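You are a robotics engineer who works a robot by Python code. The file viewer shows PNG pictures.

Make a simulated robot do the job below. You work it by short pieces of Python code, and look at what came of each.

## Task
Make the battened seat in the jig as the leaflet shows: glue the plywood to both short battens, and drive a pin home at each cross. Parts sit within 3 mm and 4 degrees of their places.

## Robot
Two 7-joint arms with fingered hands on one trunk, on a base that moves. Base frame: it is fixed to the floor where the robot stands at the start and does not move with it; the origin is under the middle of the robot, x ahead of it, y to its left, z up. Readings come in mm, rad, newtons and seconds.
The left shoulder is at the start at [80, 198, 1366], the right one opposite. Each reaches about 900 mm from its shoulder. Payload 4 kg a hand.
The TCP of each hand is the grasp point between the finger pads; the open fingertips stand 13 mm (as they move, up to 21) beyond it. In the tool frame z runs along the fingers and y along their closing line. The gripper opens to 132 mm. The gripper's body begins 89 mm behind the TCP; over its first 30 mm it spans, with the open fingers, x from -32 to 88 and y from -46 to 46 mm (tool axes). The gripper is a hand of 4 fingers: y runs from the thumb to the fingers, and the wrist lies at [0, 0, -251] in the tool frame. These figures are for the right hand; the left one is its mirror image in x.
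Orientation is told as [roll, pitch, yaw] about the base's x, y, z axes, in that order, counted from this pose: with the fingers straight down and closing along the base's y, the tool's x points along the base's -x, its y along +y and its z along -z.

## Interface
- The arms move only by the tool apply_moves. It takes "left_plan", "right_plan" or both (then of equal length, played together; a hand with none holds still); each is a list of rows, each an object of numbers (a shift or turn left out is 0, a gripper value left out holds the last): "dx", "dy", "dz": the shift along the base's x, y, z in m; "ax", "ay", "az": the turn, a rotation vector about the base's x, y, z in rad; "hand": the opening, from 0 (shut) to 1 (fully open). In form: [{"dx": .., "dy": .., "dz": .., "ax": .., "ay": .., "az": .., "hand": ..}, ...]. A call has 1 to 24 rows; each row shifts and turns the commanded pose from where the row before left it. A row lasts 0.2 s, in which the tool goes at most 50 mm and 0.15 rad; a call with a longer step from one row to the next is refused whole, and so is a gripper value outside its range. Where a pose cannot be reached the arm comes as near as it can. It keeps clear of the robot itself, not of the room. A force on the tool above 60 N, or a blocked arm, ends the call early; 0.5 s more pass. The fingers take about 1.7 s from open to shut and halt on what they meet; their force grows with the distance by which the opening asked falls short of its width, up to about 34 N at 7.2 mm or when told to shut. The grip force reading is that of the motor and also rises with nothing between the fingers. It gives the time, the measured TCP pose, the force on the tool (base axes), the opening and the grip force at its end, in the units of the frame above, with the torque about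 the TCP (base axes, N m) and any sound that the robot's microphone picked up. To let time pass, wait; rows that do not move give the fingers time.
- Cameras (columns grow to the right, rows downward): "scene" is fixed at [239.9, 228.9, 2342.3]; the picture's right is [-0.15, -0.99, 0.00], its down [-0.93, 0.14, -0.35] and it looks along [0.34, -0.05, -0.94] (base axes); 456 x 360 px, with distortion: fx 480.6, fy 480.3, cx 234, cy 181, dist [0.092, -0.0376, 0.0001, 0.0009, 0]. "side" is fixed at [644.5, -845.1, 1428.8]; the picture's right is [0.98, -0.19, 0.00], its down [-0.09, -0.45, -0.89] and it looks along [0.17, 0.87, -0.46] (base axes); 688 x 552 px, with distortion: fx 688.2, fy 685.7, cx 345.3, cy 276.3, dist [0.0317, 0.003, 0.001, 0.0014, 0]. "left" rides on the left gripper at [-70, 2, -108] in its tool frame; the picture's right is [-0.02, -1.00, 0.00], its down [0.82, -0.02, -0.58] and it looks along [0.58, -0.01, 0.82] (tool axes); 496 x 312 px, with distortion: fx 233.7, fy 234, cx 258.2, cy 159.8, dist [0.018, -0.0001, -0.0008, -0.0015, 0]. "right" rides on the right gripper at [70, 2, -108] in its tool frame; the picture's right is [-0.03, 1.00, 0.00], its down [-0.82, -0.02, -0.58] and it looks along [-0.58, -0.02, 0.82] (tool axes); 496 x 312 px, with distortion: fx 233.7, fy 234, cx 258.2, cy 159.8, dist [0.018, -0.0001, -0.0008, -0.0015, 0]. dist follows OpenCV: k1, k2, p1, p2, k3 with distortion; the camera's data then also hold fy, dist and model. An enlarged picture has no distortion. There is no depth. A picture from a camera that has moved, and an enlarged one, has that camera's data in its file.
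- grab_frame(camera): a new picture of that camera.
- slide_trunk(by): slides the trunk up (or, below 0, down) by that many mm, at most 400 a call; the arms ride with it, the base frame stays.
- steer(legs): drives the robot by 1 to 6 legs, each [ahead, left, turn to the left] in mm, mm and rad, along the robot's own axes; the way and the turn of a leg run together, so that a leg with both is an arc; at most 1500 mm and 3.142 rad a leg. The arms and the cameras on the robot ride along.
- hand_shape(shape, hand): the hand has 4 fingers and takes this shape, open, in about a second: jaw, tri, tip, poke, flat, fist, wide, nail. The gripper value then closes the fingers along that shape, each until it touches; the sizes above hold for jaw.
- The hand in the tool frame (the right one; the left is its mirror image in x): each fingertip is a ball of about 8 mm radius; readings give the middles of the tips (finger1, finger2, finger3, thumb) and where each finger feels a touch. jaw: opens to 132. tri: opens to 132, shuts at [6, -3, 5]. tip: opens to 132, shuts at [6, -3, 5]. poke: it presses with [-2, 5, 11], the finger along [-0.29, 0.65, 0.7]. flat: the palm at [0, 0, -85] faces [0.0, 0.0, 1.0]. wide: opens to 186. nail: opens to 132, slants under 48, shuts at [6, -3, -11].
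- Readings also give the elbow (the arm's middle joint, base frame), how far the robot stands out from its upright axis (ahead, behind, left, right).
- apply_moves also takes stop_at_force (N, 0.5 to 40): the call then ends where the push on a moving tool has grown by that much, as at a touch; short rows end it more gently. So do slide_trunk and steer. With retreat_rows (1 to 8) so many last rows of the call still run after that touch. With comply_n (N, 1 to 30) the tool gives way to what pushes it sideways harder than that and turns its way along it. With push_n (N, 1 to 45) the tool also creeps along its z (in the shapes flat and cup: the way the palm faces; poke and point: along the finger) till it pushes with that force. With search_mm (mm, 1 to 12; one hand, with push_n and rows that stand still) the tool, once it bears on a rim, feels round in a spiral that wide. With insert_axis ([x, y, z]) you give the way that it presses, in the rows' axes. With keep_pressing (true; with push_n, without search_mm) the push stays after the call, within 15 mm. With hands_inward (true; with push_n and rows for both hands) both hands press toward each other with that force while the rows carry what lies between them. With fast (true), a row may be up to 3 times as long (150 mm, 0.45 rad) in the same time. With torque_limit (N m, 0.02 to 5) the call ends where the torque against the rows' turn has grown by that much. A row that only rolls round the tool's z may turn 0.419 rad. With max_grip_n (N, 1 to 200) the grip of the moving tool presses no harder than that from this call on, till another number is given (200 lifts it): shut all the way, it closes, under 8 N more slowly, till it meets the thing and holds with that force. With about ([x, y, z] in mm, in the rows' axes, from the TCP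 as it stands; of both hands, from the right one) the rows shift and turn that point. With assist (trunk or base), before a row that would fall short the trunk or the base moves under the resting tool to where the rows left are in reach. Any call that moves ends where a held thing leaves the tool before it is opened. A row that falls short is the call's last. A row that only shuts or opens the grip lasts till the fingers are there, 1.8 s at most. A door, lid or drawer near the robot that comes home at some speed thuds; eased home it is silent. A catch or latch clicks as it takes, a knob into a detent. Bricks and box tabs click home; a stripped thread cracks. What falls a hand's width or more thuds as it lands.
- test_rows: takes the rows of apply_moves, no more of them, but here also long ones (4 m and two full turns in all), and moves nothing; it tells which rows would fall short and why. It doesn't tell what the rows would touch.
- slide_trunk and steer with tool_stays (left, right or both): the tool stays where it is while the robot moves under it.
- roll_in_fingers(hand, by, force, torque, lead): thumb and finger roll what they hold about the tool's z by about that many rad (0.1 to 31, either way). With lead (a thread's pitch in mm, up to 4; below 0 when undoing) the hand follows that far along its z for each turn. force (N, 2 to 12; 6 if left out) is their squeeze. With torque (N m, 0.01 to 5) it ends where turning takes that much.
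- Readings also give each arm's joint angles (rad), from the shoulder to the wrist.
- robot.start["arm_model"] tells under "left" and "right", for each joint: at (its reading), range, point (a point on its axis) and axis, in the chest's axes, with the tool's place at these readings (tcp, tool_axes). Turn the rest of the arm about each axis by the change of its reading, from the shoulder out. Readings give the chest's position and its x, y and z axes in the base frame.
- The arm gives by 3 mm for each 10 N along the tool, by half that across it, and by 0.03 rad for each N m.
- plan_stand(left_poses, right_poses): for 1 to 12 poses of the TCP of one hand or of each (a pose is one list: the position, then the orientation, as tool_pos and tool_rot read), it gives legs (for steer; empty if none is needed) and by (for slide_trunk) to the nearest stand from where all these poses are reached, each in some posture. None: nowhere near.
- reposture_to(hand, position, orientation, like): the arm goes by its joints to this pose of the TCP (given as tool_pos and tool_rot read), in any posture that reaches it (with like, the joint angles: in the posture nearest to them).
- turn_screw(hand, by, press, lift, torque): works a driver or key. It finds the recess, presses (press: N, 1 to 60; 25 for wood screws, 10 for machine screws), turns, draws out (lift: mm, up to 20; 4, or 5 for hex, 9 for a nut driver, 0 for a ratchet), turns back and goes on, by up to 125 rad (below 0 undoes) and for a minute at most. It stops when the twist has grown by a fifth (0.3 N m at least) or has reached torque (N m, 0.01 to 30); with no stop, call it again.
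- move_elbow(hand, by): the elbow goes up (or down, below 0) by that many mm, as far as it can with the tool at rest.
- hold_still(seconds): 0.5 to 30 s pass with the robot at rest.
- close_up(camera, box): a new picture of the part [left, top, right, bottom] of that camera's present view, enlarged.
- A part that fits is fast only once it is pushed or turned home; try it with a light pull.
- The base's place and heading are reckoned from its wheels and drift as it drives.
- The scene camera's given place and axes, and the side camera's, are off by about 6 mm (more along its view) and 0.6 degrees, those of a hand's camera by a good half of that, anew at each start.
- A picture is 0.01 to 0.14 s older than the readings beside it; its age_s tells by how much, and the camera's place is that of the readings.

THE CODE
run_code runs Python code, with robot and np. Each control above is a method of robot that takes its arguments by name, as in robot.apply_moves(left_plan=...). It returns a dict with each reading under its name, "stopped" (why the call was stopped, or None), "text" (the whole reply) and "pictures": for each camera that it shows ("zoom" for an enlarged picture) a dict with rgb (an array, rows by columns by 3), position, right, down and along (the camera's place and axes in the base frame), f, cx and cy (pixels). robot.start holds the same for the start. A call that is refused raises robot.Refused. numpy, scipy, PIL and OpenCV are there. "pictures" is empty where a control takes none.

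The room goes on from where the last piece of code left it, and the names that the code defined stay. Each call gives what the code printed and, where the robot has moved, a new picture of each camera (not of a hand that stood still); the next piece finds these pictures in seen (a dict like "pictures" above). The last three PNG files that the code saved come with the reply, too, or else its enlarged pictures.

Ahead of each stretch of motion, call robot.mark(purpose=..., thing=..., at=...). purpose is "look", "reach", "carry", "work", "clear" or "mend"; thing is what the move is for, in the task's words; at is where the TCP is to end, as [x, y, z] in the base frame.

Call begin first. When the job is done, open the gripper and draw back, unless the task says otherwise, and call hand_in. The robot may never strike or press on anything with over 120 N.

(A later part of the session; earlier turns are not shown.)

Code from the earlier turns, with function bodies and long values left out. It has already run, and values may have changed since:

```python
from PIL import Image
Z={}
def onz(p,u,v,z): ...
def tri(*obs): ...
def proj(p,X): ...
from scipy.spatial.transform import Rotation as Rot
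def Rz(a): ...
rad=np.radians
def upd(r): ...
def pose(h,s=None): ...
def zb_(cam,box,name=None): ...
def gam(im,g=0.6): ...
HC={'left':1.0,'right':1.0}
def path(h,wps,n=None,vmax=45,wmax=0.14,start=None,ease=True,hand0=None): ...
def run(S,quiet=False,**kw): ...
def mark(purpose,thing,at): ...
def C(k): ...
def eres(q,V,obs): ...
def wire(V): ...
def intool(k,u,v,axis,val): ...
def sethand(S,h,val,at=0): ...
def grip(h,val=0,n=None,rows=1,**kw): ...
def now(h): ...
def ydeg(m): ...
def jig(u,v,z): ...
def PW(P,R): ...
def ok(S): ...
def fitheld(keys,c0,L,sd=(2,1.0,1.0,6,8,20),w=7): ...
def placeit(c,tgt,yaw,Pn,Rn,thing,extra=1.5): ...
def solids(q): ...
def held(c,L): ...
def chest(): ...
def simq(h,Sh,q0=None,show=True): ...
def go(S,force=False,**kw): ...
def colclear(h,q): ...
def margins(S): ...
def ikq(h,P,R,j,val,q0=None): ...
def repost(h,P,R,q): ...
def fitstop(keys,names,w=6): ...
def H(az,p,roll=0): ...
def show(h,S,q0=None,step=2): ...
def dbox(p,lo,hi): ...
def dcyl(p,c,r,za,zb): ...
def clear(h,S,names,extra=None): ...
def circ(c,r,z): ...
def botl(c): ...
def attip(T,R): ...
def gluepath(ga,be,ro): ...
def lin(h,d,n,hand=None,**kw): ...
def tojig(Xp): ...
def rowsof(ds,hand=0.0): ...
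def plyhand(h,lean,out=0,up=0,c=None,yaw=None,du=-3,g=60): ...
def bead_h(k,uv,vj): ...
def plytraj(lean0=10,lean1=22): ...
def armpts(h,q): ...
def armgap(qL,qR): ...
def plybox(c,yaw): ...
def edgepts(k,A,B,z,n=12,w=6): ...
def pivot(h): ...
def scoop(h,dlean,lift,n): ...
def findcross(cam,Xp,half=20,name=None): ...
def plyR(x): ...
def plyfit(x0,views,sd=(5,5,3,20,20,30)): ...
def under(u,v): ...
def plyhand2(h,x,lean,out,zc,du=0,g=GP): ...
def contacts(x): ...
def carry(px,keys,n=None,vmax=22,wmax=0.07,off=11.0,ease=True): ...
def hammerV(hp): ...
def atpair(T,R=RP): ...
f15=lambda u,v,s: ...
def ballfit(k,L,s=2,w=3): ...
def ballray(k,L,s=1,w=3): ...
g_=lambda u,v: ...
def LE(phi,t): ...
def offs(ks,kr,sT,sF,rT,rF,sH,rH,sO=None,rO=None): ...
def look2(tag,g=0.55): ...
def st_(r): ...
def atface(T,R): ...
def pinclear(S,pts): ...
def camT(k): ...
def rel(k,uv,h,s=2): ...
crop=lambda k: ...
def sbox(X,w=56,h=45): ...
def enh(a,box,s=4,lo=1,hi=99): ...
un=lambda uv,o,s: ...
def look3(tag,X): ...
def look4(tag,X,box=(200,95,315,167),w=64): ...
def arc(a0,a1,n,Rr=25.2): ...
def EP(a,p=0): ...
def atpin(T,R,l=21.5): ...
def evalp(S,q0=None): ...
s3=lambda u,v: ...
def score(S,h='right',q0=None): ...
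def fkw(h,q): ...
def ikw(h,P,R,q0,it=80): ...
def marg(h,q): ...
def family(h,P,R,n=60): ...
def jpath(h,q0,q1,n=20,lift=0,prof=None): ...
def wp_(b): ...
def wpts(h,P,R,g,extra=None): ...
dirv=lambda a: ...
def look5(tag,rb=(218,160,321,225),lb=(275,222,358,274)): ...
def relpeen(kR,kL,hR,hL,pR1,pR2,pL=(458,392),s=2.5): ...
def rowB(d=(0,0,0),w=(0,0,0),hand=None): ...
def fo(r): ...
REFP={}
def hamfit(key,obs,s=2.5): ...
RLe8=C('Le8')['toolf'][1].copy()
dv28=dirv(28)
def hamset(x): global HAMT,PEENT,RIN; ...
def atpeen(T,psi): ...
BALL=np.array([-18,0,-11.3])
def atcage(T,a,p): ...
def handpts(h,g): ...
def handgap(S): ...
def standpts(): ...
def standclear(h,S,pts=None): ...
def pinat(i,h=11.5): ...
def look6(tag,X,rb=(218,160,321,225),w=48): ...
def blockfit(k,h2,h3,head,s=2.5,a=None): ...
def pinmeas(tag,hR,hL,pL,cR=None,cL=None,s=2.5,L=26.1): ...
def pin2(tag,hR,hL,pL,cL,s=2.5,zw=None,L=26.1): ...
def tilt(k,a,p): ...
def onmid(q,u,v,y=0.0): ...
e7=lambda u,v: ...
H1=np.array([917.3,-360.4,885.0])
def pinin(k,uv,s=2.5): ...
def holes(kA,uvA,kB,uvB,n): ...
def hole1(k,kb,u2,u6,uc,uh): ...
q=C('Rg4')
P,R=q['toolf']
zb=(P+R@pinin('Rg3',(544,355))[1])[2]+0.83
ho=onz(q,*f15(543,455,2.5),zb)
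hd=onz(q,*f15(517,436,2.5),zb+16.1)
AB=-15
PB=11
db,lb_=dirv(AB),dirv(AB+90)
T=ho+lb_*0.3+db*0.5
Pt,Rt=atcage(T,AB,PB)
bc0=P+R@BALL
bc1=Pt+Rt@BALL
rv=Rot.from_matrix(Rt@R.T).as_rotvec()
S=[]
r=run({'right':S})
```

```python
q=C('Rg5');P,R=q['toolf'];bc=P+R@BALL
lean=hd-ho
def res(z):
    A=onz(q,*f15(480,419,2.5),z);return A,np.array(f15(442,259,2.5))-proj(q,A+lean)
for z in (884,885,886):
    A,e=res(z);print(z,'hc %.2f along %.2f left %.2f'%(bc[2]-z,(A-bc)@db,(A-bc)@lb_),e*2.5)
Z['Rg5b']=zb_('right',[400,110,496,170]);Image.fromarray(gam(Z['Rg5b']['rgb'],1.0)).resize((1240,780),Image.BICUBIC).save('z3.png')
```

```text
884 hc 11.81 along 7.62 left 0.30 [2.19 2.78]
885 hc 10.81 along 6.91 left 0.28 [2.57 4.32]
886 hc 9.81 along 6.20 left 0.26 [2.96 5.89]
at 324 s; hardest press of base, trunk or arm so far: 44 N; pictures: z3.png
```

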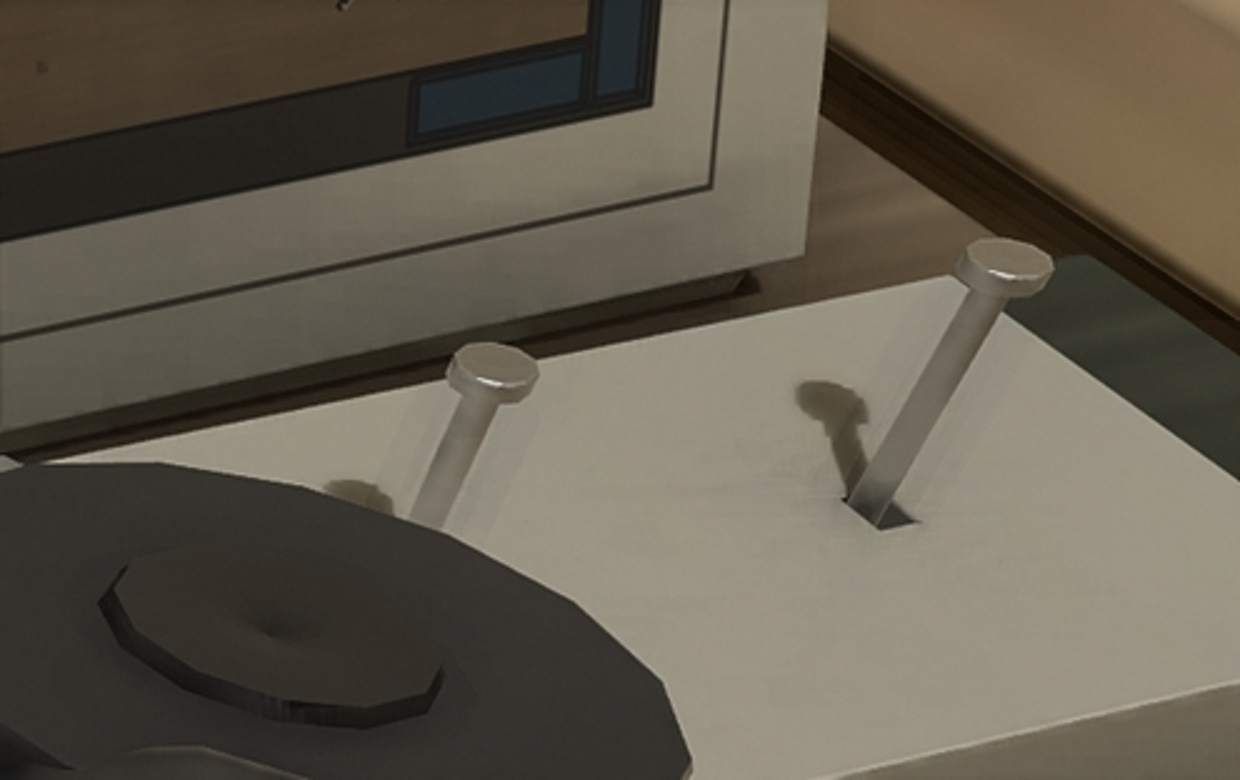

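```python
A,B=holes('Rg5',(480,419),'Rg5b',(880,511),5);hc=bc[2]-A[2];al=(A-bc)@db;print(hc,al,(A-bc)@lb_)
if 9.8<hc<12.3 and 6.0<al<7.4:
    r=upd(robot.apply_moves(right_plan=[rowB(hand=0.0)],max_grip_n=7));HC['right']=0.0;st_(r);fo(r)
    look6('g6',H1,w=56)
```

```text
10.5941813411971 6.753349946664465 0.2749615021388244
324.9 gap 0.1 grip 7.5 [[18.0, 4.5, -11.1], [-18.6, 5.7, -10.8], [-18.1, -6.9, -11.2], [18.1, -6.4, -12.2]] [None, [-22.1, 1.6, -3.3], [-23.3, -0.7, -3.8], None]
left Fmean [-0.08  0.04 -2.94] F [ 0.  -0.2 -2.7] T.dv -0.21 T.lv 0.03
right Fmean [-0.06  0.    0.01] F [0.3 0.4 0.7] T.dv 0.00 T.lv 0.00
324.9 None []
[ 924.62 -361.58  911.6 ]
at 325 s; hardest press of base, trunk or arm so far: 44 N; pictures: scene, right, side, z2.png, z1.png
```

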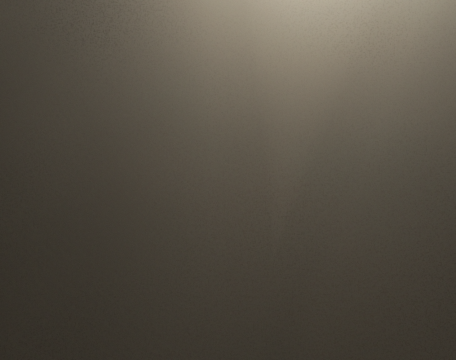

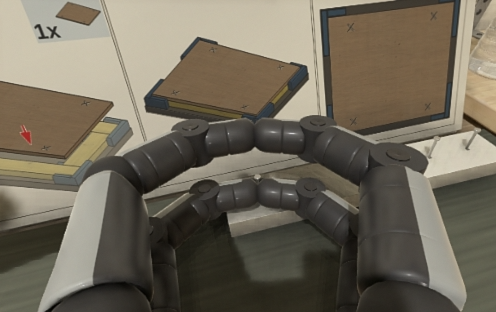

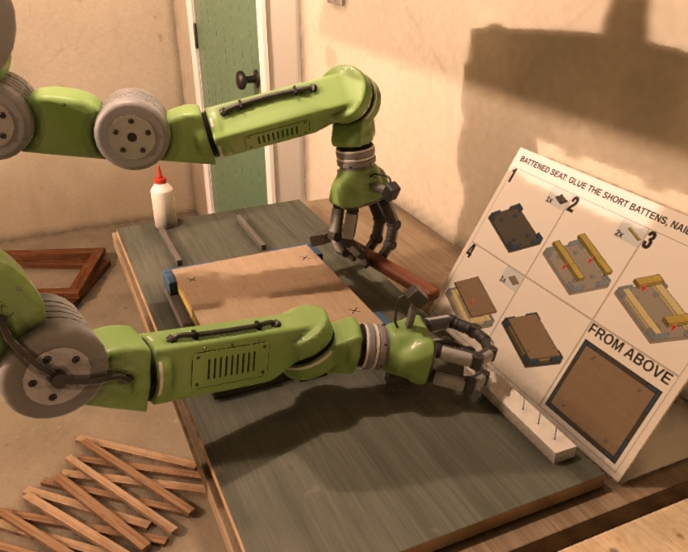

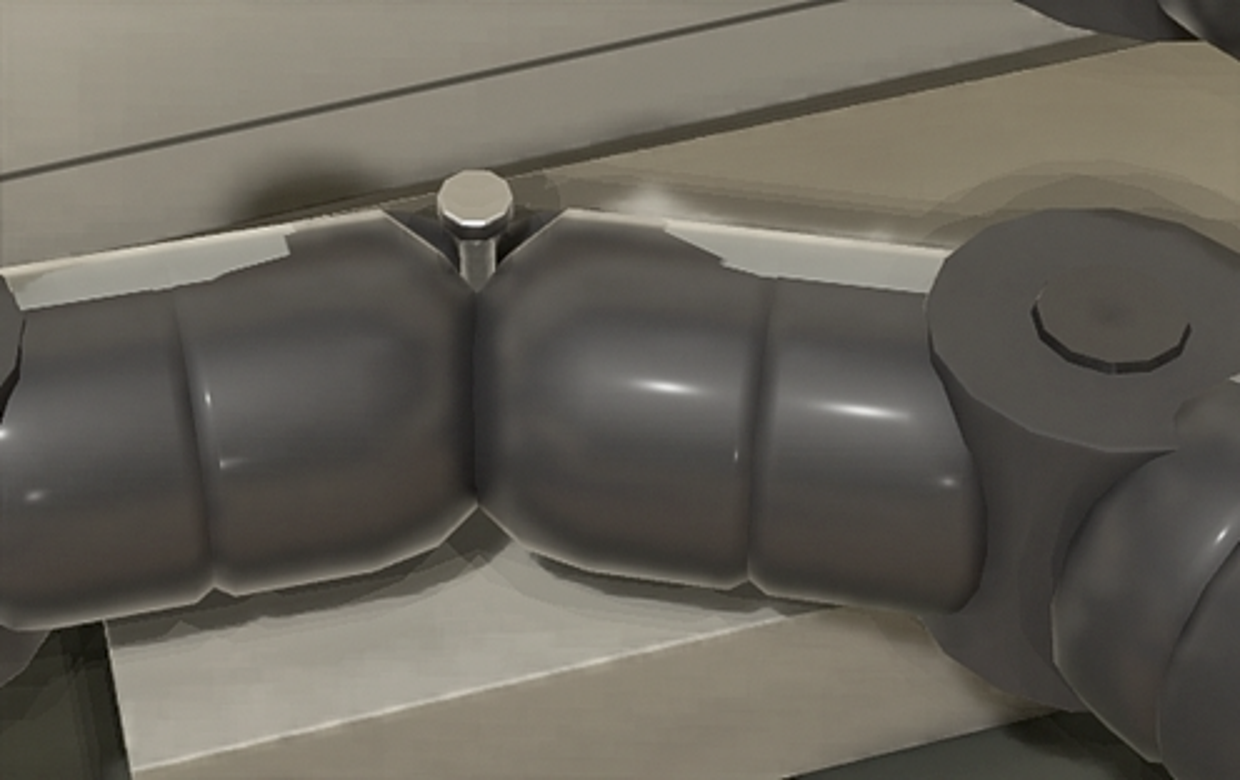

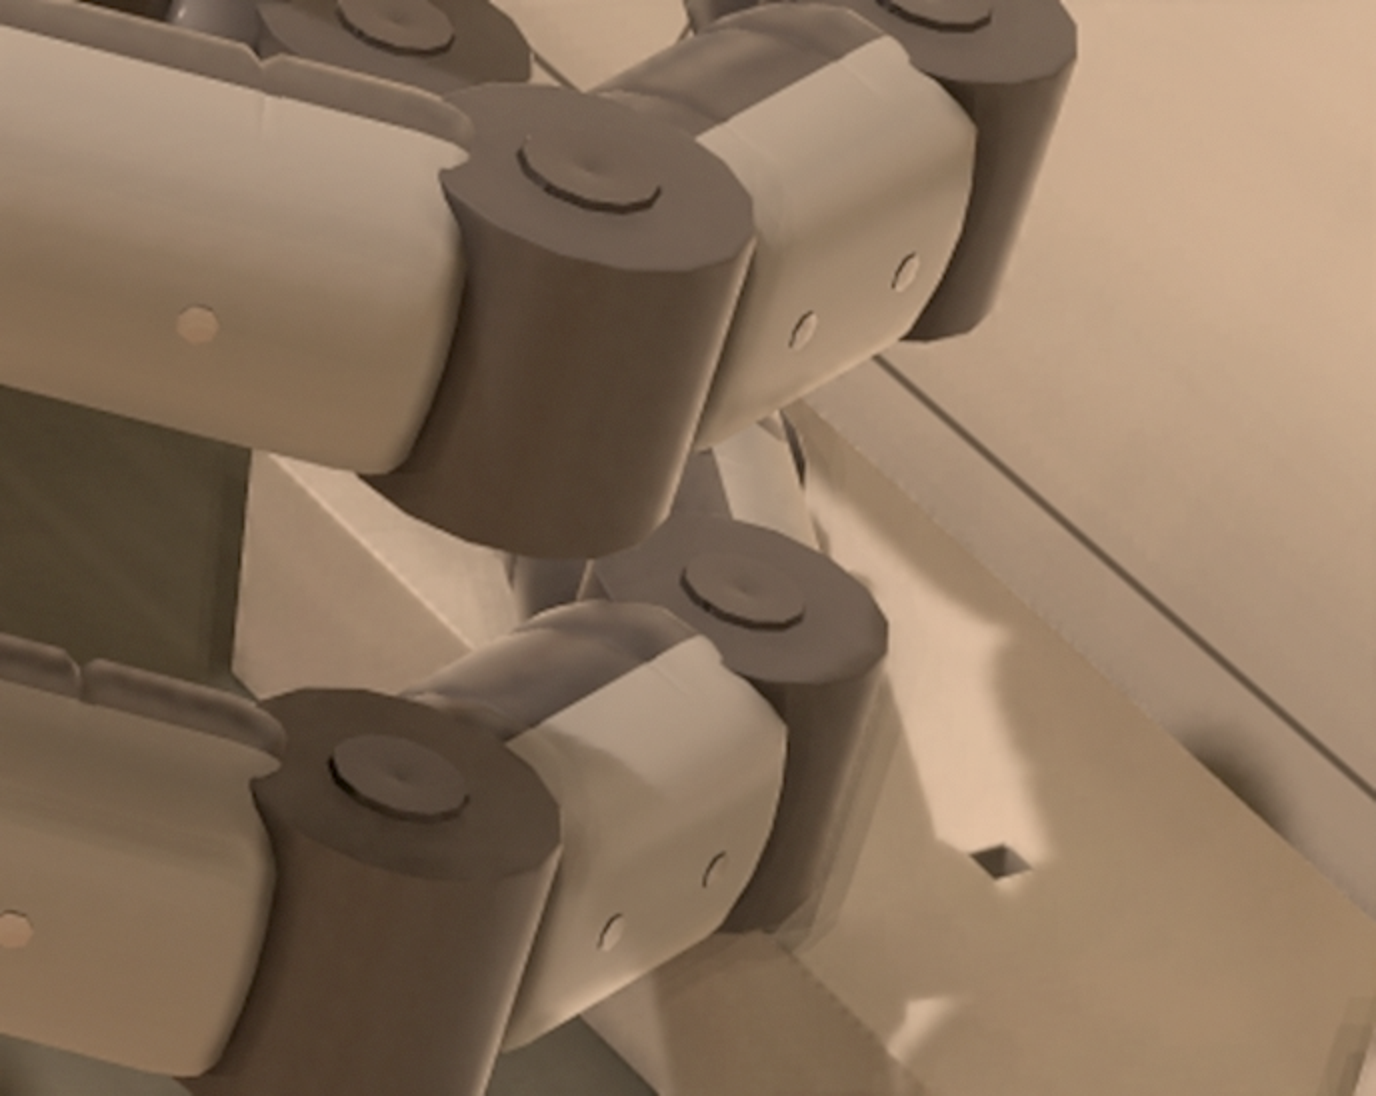

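```python
x=hamfit('Lf13',{'eb':(360,437),'bb':(32,324),'bt':(33,598)});hamset(x);print(PEENT)
def atpeen(T,psi,dip=0):
    R=Rot.from_rotvec(-dirv(psi+90)*rad(dip)).as_matrix()@Rz(rad(psi-28))@Rot.from_rotvec(dv28*rad(1.5)).as_matrix()@RLe8@RIN.T
    return np.array(T,float)-R@PEENT,R
aa=10;dv,lv=dirv(aa),dirv(aa+90)
X0=np.array([814.6,16.9,913.1])
Pe,RE=atcage(X0+dv*0.5+(0,0,20.6+6),aa,PB)
PR0,RR0=pose('right')
up=[(PR0+(0,0,z),RR0,0.0) for z in (0,1.5,4.5,9,15)]
WR=[(PR0+(-14,10,48),EP(-14,PB)),((845,-270,982),EP(-8,PB)),((790,-150,975),EP(0,PB)),((795,-20,965),EP(8,PB)),(Pe,RE)]
SR=up+path('right',WR,start=up[-1][:2])[1:];n=len(SR)-1
Pl,Rl=atpeen(X0+dv*16+(0,0,28.0),aa,2.5);print(Pl,pose('left')[0])
SL=path('left',[(Pl,Rl)],n=4);SL=[SL[0]]*4+SL+[SL[-1]]*(n-8)
S={'left':SL,'right':SR}
print(n,handgap(S));print(standclear('right',SR))
print(clear('right',SR,['top','leaflet'],np.array([[-38,0,0,1]])))
QL=show('left',SL);QR=show('right',SR);print([round(armgap(a,b)) for a,b in zip(QL,QR)])
if min(handgap(S)[:-2])>14 and ok(S):
    mark('carry','pin 2 to the far left cross',Pe)
    r=run(S);st_(r)
    look5('g7',rb=(205,150,325,225),lb=(268,212,384,285))
```

```text
in-grip rot deg [2.4 5.9 1.3] t [-0.2  0.2  0.1] res 0.29
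world tilt vs hanging ref (about dv, lv, z) deg [  1.    0.3 -18. ]
[107.61 -40.44   4.35]
[887.33 -78.67 958.94] [884.87 -80.48 948.9 ]
16 [41 41 40 40 41 40 40 50 64 63 54 39 31 24 27 19  9]
[ 81  82  82  83  84  86  80  64  52  47  41  42  61  84 106 113 117]
{'top': array([24, 24, 26, 29, 33, 46, 58, 46, 39, 30, 27, 24, 21, 18, 13,  7,  4]), 'leaflet': array([ 26,  27,  29,  31,  34,  48,  78, 108, 132, 153, 171, 179, 187, 206, 944, 944, 944])}
left end [-0.22, 0.1, 1.08, 0.63, 0.7, -2.03, 1.08] min [-0.22, 0.1, 1.05, 0.58, 0.7, -2.04, 1.08] max [-0.21, 0.14, 1.08, 0.63, 0.72, -2.03, 1.08] err 0.0
   [107, 107, 107, 103, 100, 100, 100, 100, 100]
right end [-1.01, -0.15, 0.69, 0.91, 1.46, 0.96, -0.27] min [-1.03, -0.73, 0.57, 0.91, 1.46, 0.5, -0.38] max [-0.18, -0.15, 0.88, 1.37, 1.71, 1.06, -0.06] err 0.0
   [48, 46, 44, 50, 90, 97, 104, 106, 115]
[192, 191, 190, 188, 186, 180, 167, 148, 132, 123, 112, 91, 71, 55, 46, 48, 50]
t 328.7 stopped None
left [886.05 -78.2  959.5 ] rpy [  7.85  -4.35 -80.3 ] F [-0.56  0.24 -2.4 ] T [-0.1, -0.01, 0.0] gap 19.3 grip 34.0 q [-0.218, 0.089, 1.091, 0.634, 0.696, -2.033, 1.075]
right [823.7   18.72 956.2 ] rpy [  -0.57   79.18 -170.54] F [-0.41 -0.41  0.1 ] T [0.01, -0.01, 0.02] gap 0.1 grip 6.8 q [-1.005, -0.155, 0.693, 0.913, 1.461, 0.96, -0.264]
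  > left_touch: [[-18.0, 12.1, 4.5], [18.4, 11.6, 4.6], [17.8, -12.5, 3.9], [-18.8, -11.8, 5.3]]
  > right_touch: [-, [-22.3, 1.4, -4.6], [-21.9, -0.8, -4.5], -]
  > left joints allow a turn about the tool's z of: [4.189, -2.094]
  > right joints allow a turn about the tool's z of: [3.316, -3.142]
  > hardest press of base, trunk or arm so far: 44 N
  > stops so far: 3
328.7 gap 0.1 grip 6.8 [[18.0, 5.6, -12.2], [-18.6, 5.7, -10.8], [-18.1, -6.9, -11.2], [18.1, -6.4, -12.2]] [None, [-22.3, 1.4, -4.6], [-21.9, -0.8, -4.5], None]
R [822.9   18.82 956.21] L [886.24 -78.42 958.67]
at 329 s; hardest press of base, trunk or arm so far: 44 N; pictures: scene, right, left, side, z2.png, z3.png
```

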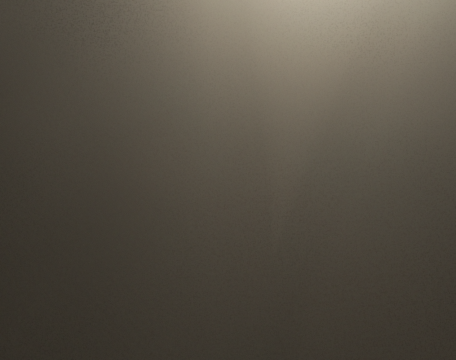

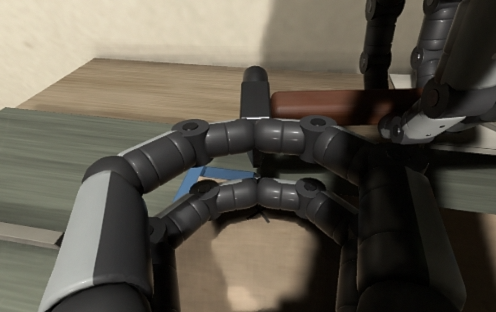

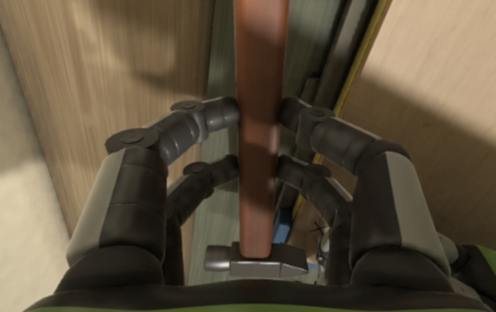

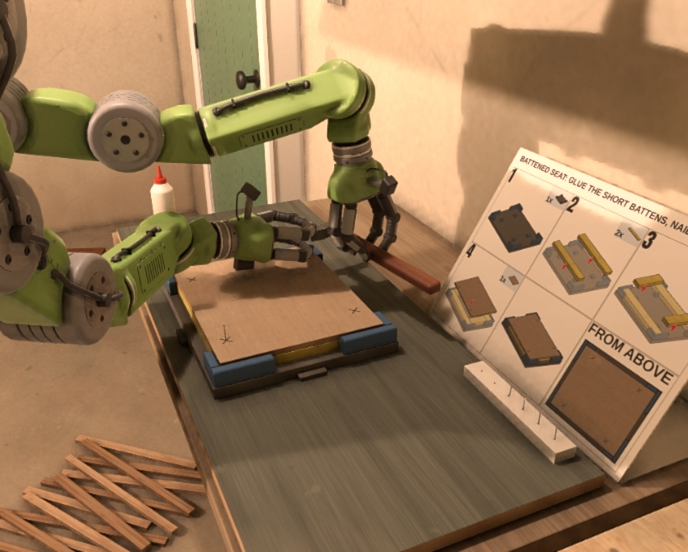

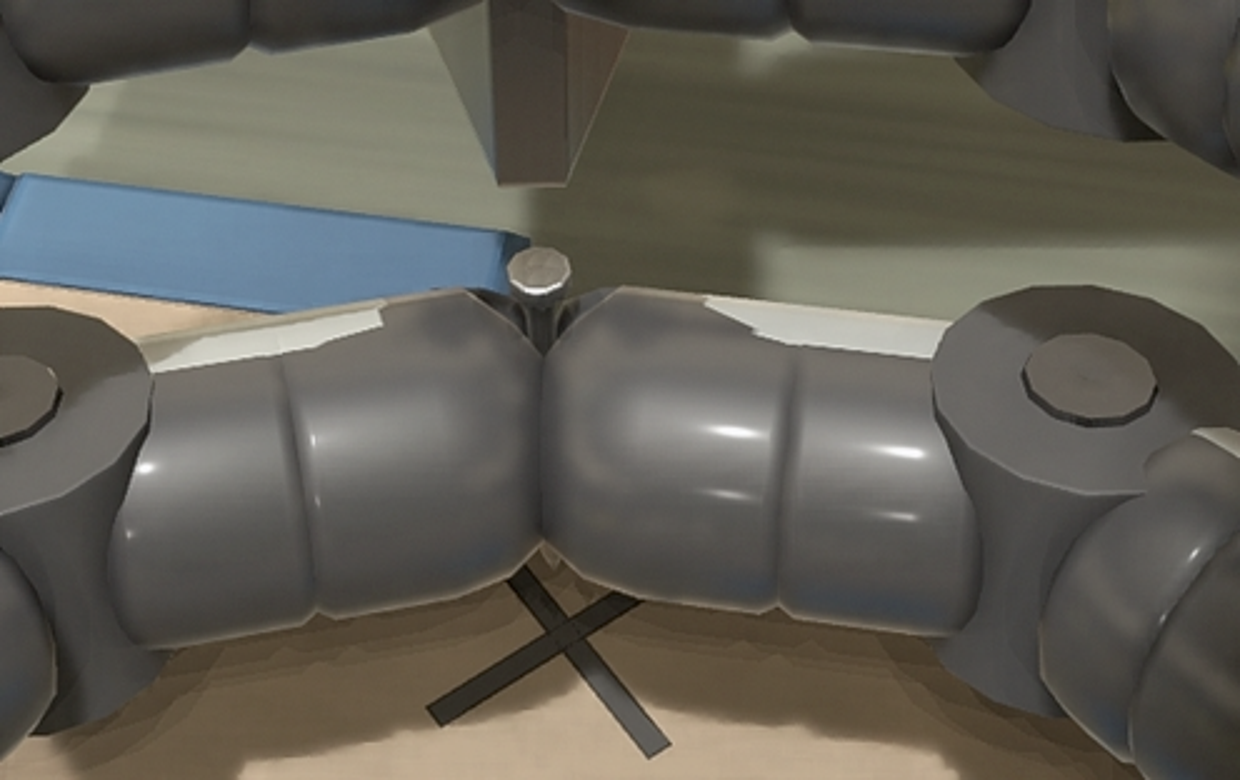

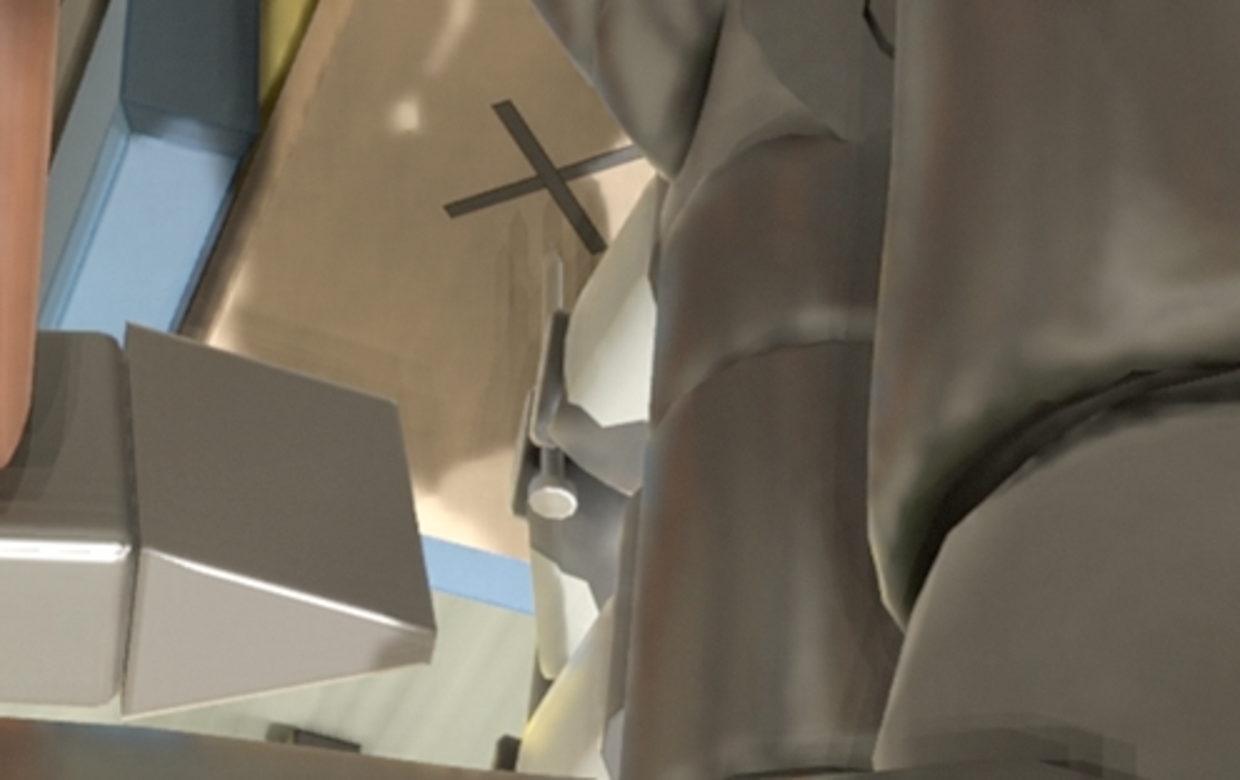

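```python
m7=pinmeas('g7',(539,267),(554,502),(555,247),(566,633),(549,177))
pt,e=tri((C('Rg7'),*f15(553,567,2.5)),({**C('Lg7'),'position':C('Lg7')['position']+m7['sh']},*f15(555,247,2.5)));print('point',pt,e,'head rel point',(m7['head']-pt)@np.c_[dv,lv,(0,0,1)],'point rel cross',(pt-m7['cx'])@np.c_[dv,lv,(0,0,1)])
relpeen('Rg7','Lg7',(539,267),(554,502),(566,184),(499,184),pL=(397,403))
x=hamfit('Lg7',{'eb':(397,403),'bb':(127,323),'bt':(140,548),'et':(435,630),'bf':(122,717)})
```

```text
head [817.07  18.07 945.94] [1.1, 1.1] from balls: along 8.61 left 0.24 up 5.28
point (no side lean) rel head along -2.25 up -25.57 | (by length) along -2.36 left 0.45
cross [814.9   17.   912.98] [0.1, 0.1] head rel cross along 2.32 left 0.67 up 32.96 h0 27.68
point [814.83  17.61 920.37] [0.1, 0.1] head rel point [ 2.28  0.06 25.57] point rel cross [0.04 0.61 7.39]
head [816.5   17.33 945.34] [1.1, 1.1] peen along 11.77 left 0.52 up -6.22 [1.0, 1.0]
in-grip rot deg [0.2 5.8 0.2] t [ 0.4 -0.2  0.1] res 0.52
world tilt vs hanging ref (about dv, lv, z) deg [  1.9  -4.5 -16.8]
at 329 s; hardest press of base, trunk or arm so far: 44 N; pictures: none, as the robot has not moved
```

```python
def about_rows(P0,X,d,wv,w):
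    "rows that turn by wv about the point X and shift by d"
    out=[];prev=np.array(P0,float);t=0
    for x_ in w:
        t+=x_;Pn=X+Rot.from_rotvec(np.array(wv)*t).apply(P0-X)+np.array(d)*t
        out.append(rowB(Pn-prev,np.array(wv)*x_));prev=Pn
    return out
PR0=C('Rg7')['toolf'][0];PLn,RLn=C('Lg7')['toolf'];hamset(x)
Rr=about_rows(PR0,pt,-lv*0.6+(0,0,-5.5),-lv*rad(2.9),[0.3,0.4,0.3])+[rowB((0,0,z)) for z in (-1.3,-1.2,-1.0)]+[rowB()]*2
pe=PLn+RLn@PEENT
L=about_rows(PLn,pe,-lv*1.1-dv*2.5+(0,0,0.4),lv*rad(2.0),[0.3,0.4,0.3])+[rowB(-dv*z) for z in (1.5,2.3,1.9)]+[rowB()]*2
mark('carry','pin 2 point onto the far left cross',PR0+(0,0,-9))
r=upd(robot.apply_moves(left_plan=L,right_plan=Rr,stop_at_force=8));fo(r);st_(r)
look5('g8',rb=(215,150,317,214),lb=(268,214,364,274));print(tilt('Rg8',10,8))
```

```text
left Fmean [ 0.07 -0.45 -2.97] F [-0.3 -0.  -3. ] T.dv -0.18 T.lv -0.01
right Fmean [ 0.42 -0.14  1.09] F [0.4 0.9 1.5] T.dv 0.04 T.lv -0.02
330.6 None []
330.6 gap 0.1 grip 7.3 [[18.0, 5.6, -12.2], [-18.6, 5.7, -10.8], [-18.1, -6.9, -11.2], [18.1, -6.4, -12.2]] [None, [-21.4, 0.1, -3.4], [-21.2, -1.3, -4.4], None]
R [821.77  19.31 947.39] L [880.15 -79.7  958.18]
[0.27 0.28 0.08]
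at 331 s; hardest press of base, trunk or arm so far: 44 N; pictures: scene, right, left, side, z2.png, z3.png
```

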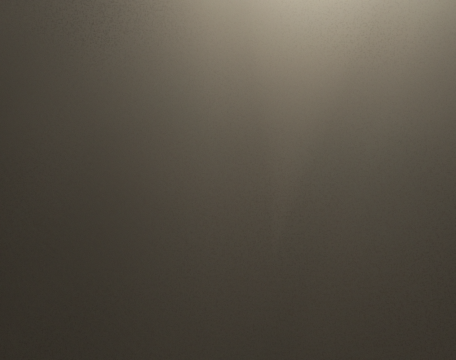

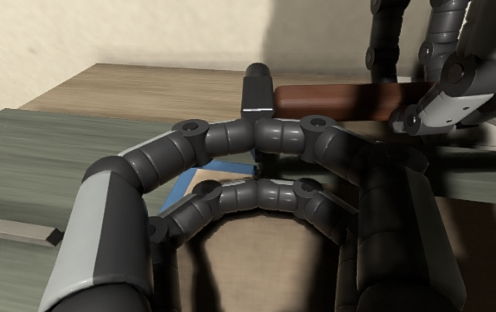

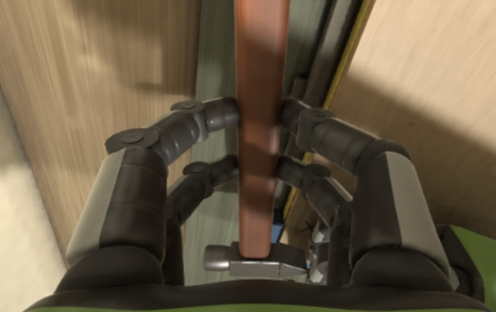

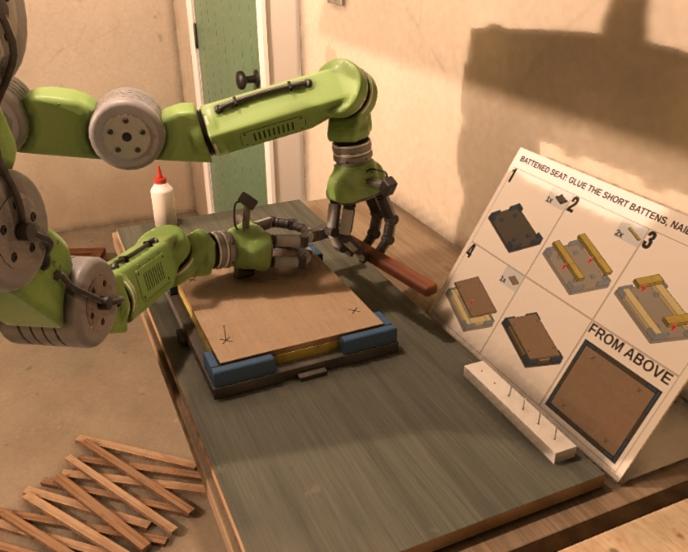

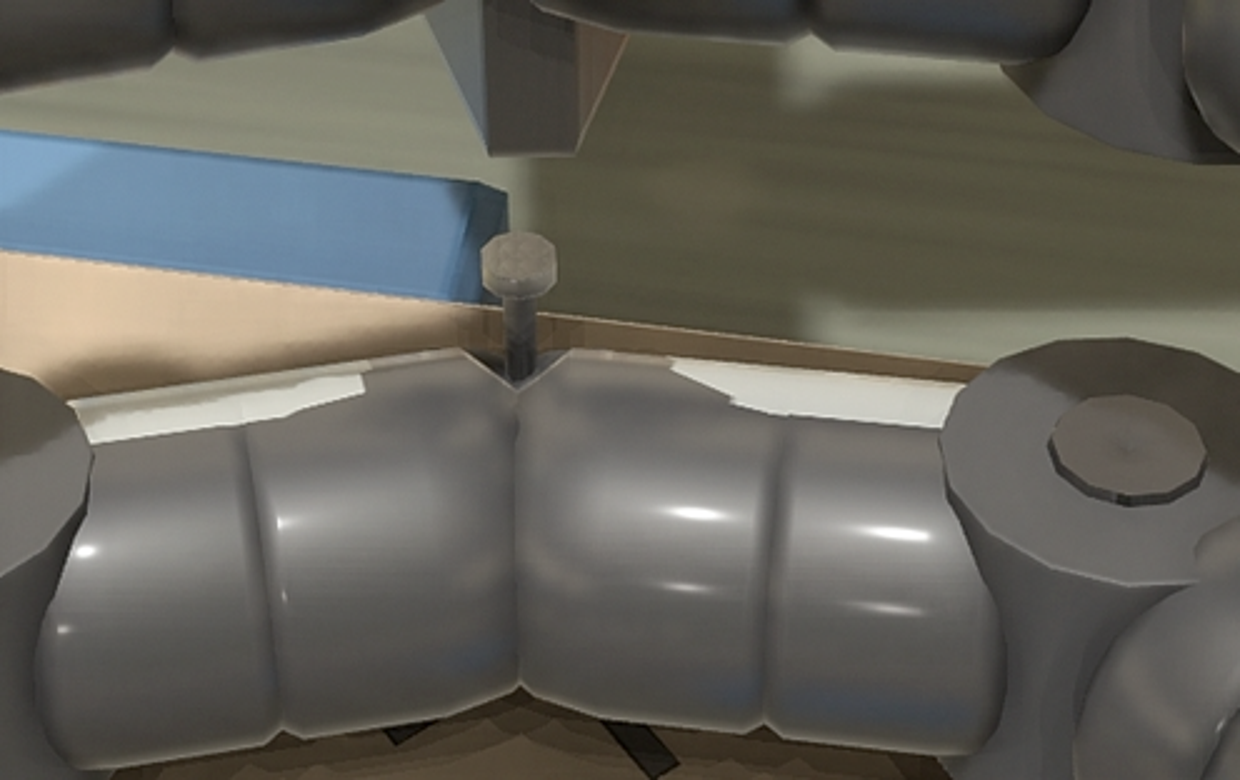

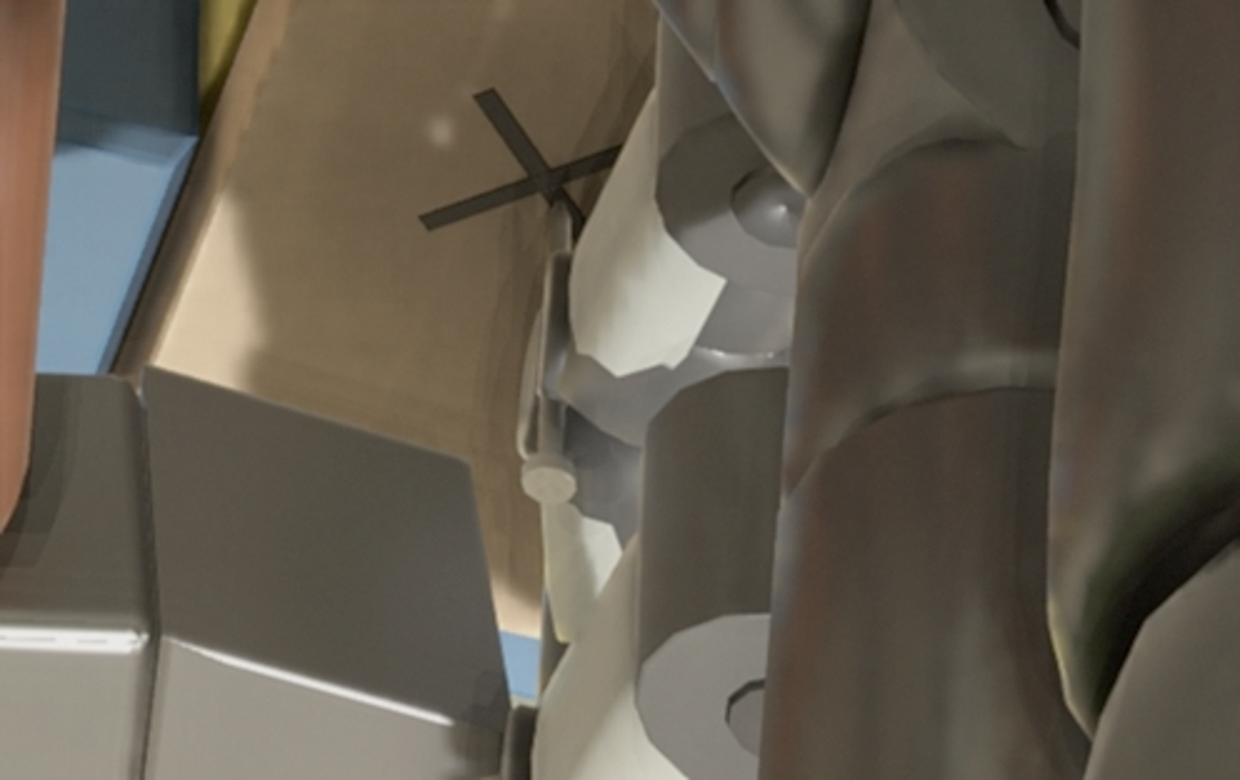

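```python
pin2('g8',(519,258),(548,484),(559,198),(545,182))
relpeen('Rg8','Lg8',(519,258),(548,484),(575,154),(490,155),pL=(469,464))
Z['Lg8b']=zb_('left',[275,214,358,266]);Image.fromarray(enh(Z['Lg8b']['rgb'],(160,50,330,250),5)).save('z3.png')
P,R=C('Rg8')['toolf'];print([np.round(intool('Rg8',*f15(*uv,2.5),0,-18),1) for uv in((516,390),(521,685))])
```

```text
head [816.79  18.3  940.1 ] [0.9, 0.9] from balls: along 8.69 left -0.19 up 8.89
point (no side lean) rel head along -3.02 up -25.20 | (by length) along -3.19 left 0.72
wood z 914.00 h0 17.21 | point rel cross along -1.23 left 1.48 | head rel point along 3.24 left -0.94 cross [814.9  17.4 914. ]
head [816.39  17.71 939.61] [0.9, 0.9] peen along 5.56 left -0.69 up 1.17 [0.8, 0.8]
[array([-18. ,  -0.2,  -1.4]), array([-18. ,  -0.1, -20.7])]
at 331 s; hardest press of base, trunk or arm so far: 44 N; pictures: z3.png
```

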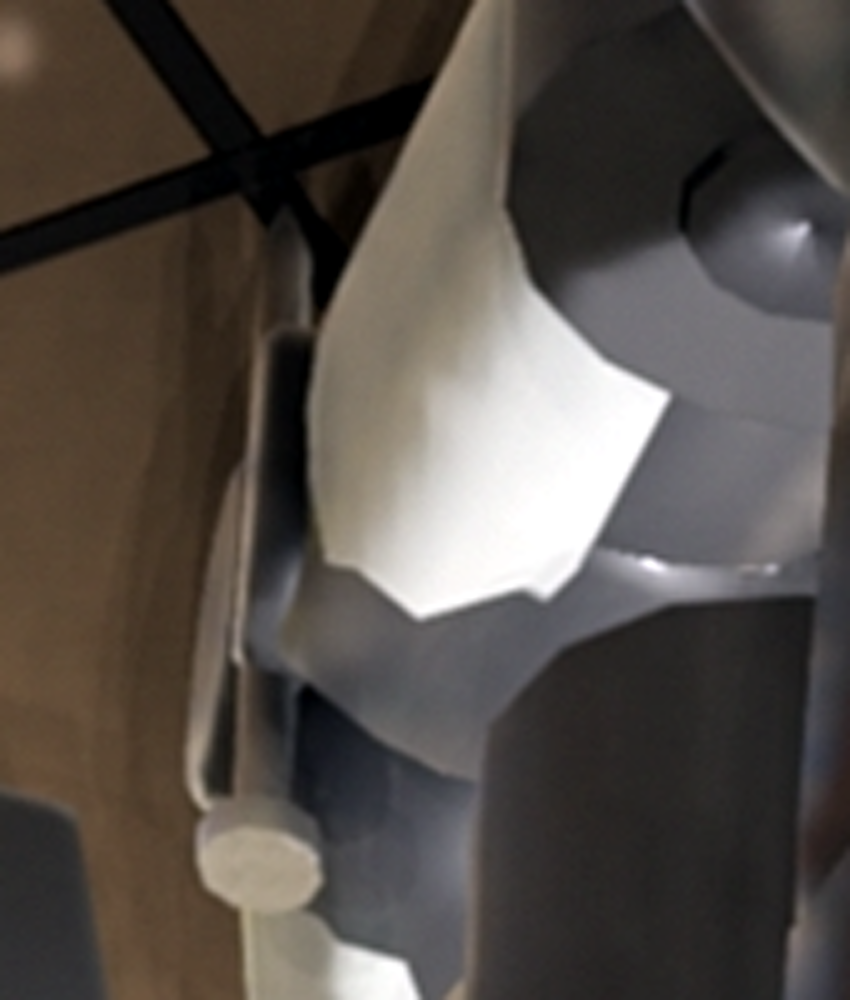

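```python
look5('h0',(215,150,317,214),(268,214,364,274))
Z['Sh0']=zb_('side',sbox(np.array([815,17,935.]),56,45));Image.fromarray(gam(Z['Sh0']['rgb'],0.7)).resize((1100,884),Image.BICUBIC).save('z1.png')
print(REFP)
```

```text
R [821.77  19.31 947.39] L [880.15 -79.7  958.18]
{'eb': array([104.5 , -42.77,  16.94]), 'bb': array([ 95.85, -20.73,  16.8 ]), 'bt': array([ 96.64, -20.2 ,  -2.66]), 'et': array([105.28, -42.3 ,  -2.49]), 'bf': array([117.34, -20.5 ,  -1.67])}
at 331 s; hardest press of base, trunk or arm so far: 44 N; pictures: z2.png, z3.png, z1.png
```

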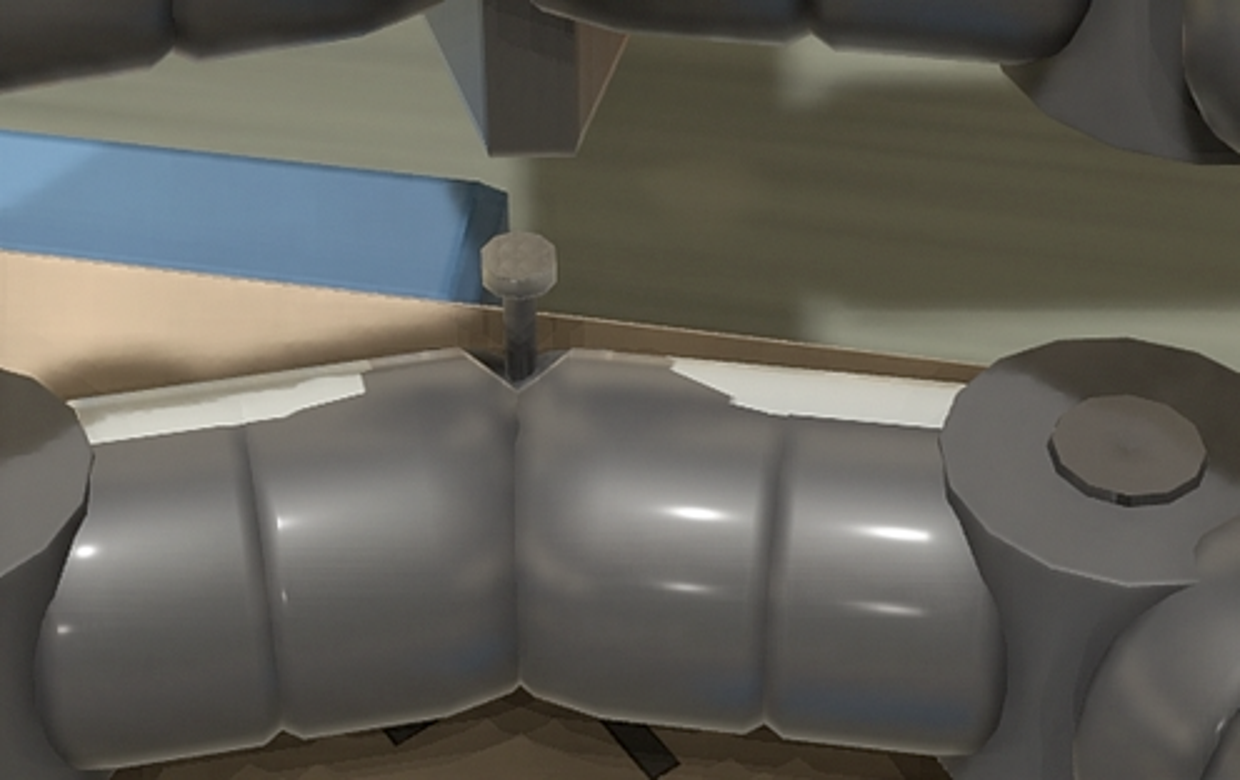

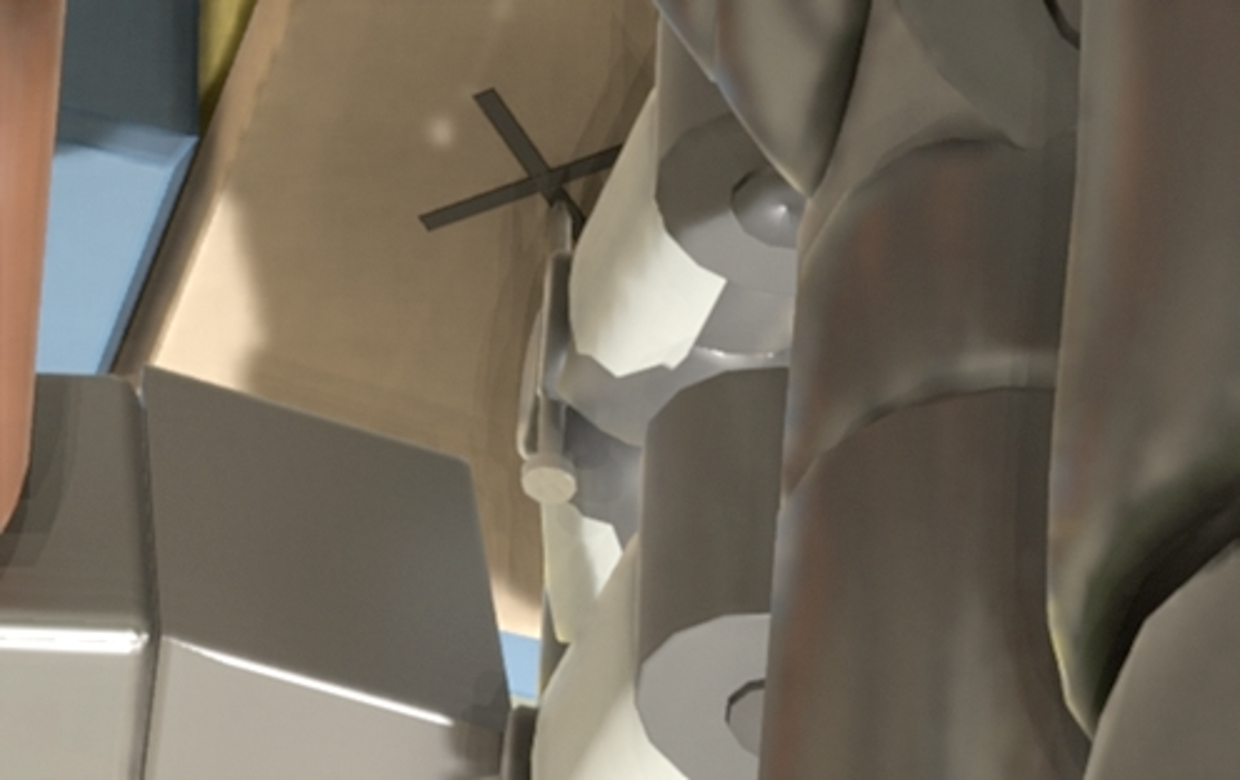

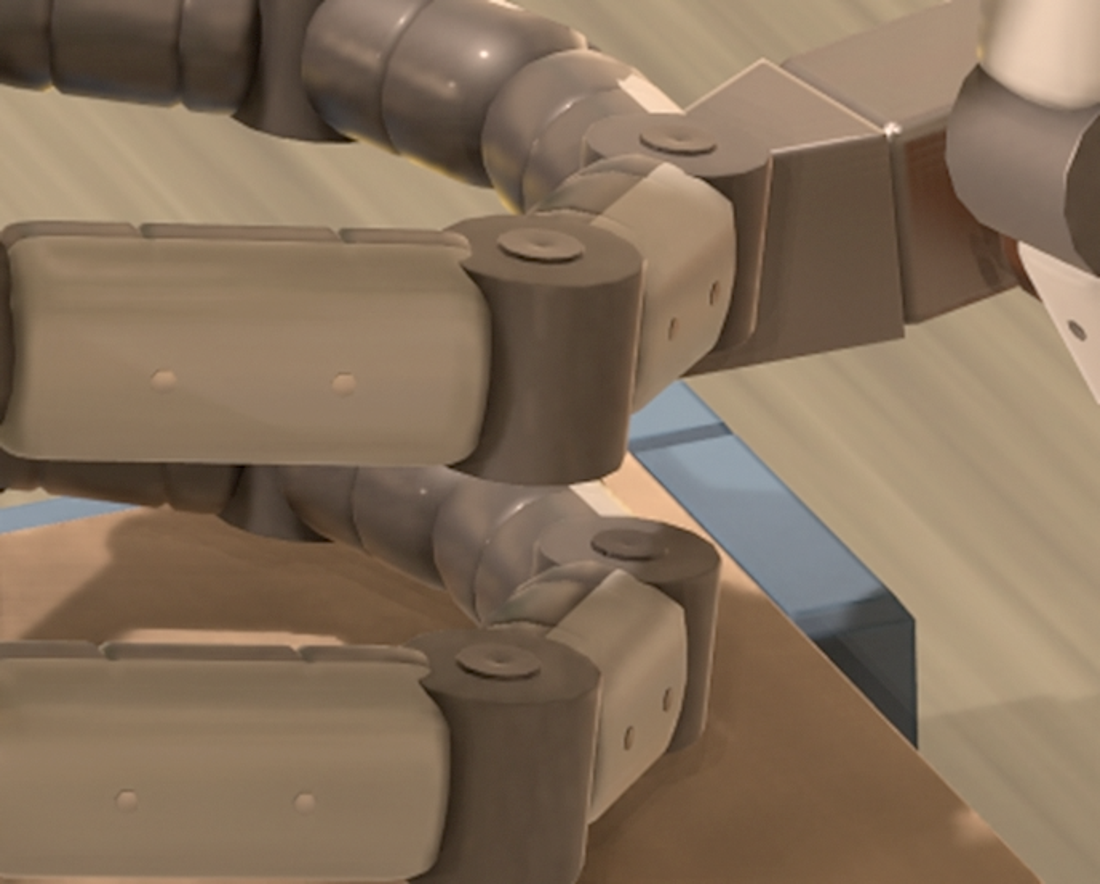

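```python
pin2('h0',(519,258),(549,485),(560,203),(548,184))
hd,m=relpeen('Rh0','Lh0',(519,258),(549,485),(577,154),(488,156),pL=(468,462))
print(tilt('Rh0',10,8))
x=hamfit('Lh0',{'eb':(468,462),'bb':(146,367),'bt':(160,638),'et':(505,712)})
```

```text
head [816.73  18.28 940.16] [0.9, 0.9] from balls: along 8.63 left -0.19 up 8.95
point (no side lean) rel head along -2.99 up -24.80 | (by length) along -3.25 left 1.12
wood z 914.06 h0 17.15 | point rel cross along -1.13 left 1.81 | head rel point along 3.31 left -1.36 cross [814.7  17.5 914.1]
head [816.33  17.7  939.67] [0.9, 0.9] peen along 5.67 left -0.69 up 1.03 [0.8, 0.8]
[0.27 0.28 0.08]
in-grip rot deg [-0.6  5.2 -0.1] t [3.4 0.5 1. ] res 5.25
world tilt vs hanging ref (about dv, lv, z) deg [  1.2  -3.3 -16.6]
at 331 s; hardest press of base, trunk or arm so far: 44 N; pictures: none, as the robot has not moved
```

```python
mark('work','start the pin at the far left cross',pose('right')[0]+1.0*dv-1.3*lv)
dR=1.0*dv-1.3*lv;dL=-9.3*dv-0.6*lv+np.array([0,0,-0.1])
w=[0.25,0.35,0.28,0.12]
r=upd(robot.apply_moves(left_plan=[rowB(dL*x) for x in w]+[rowB()]*3,right_plan=[rowB(dR*x) for x in w]+[rowB()]*3));fo(r)
look5('h1',(215,150,317,214),(268,214,364,274))
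```

```text
left Fmean [ 1.72 -0.36 -3.13] F [ 1.5  0.1 -2.9] T.dv -0.23 T.lv 0.03
right Fmean [-1.81  0.18  0.2 ] F [-1.2 -0.5  0.2] T.dv 0.01 T.lv -0.03
332.4 None []
R [821.52  18.65 948.63] L [871.29 -82.73 957.38]
at 332 s; hardest press of base, trunk or arm so far: 44 N; pictures: scene, left, side, z2.png, z3.png
```

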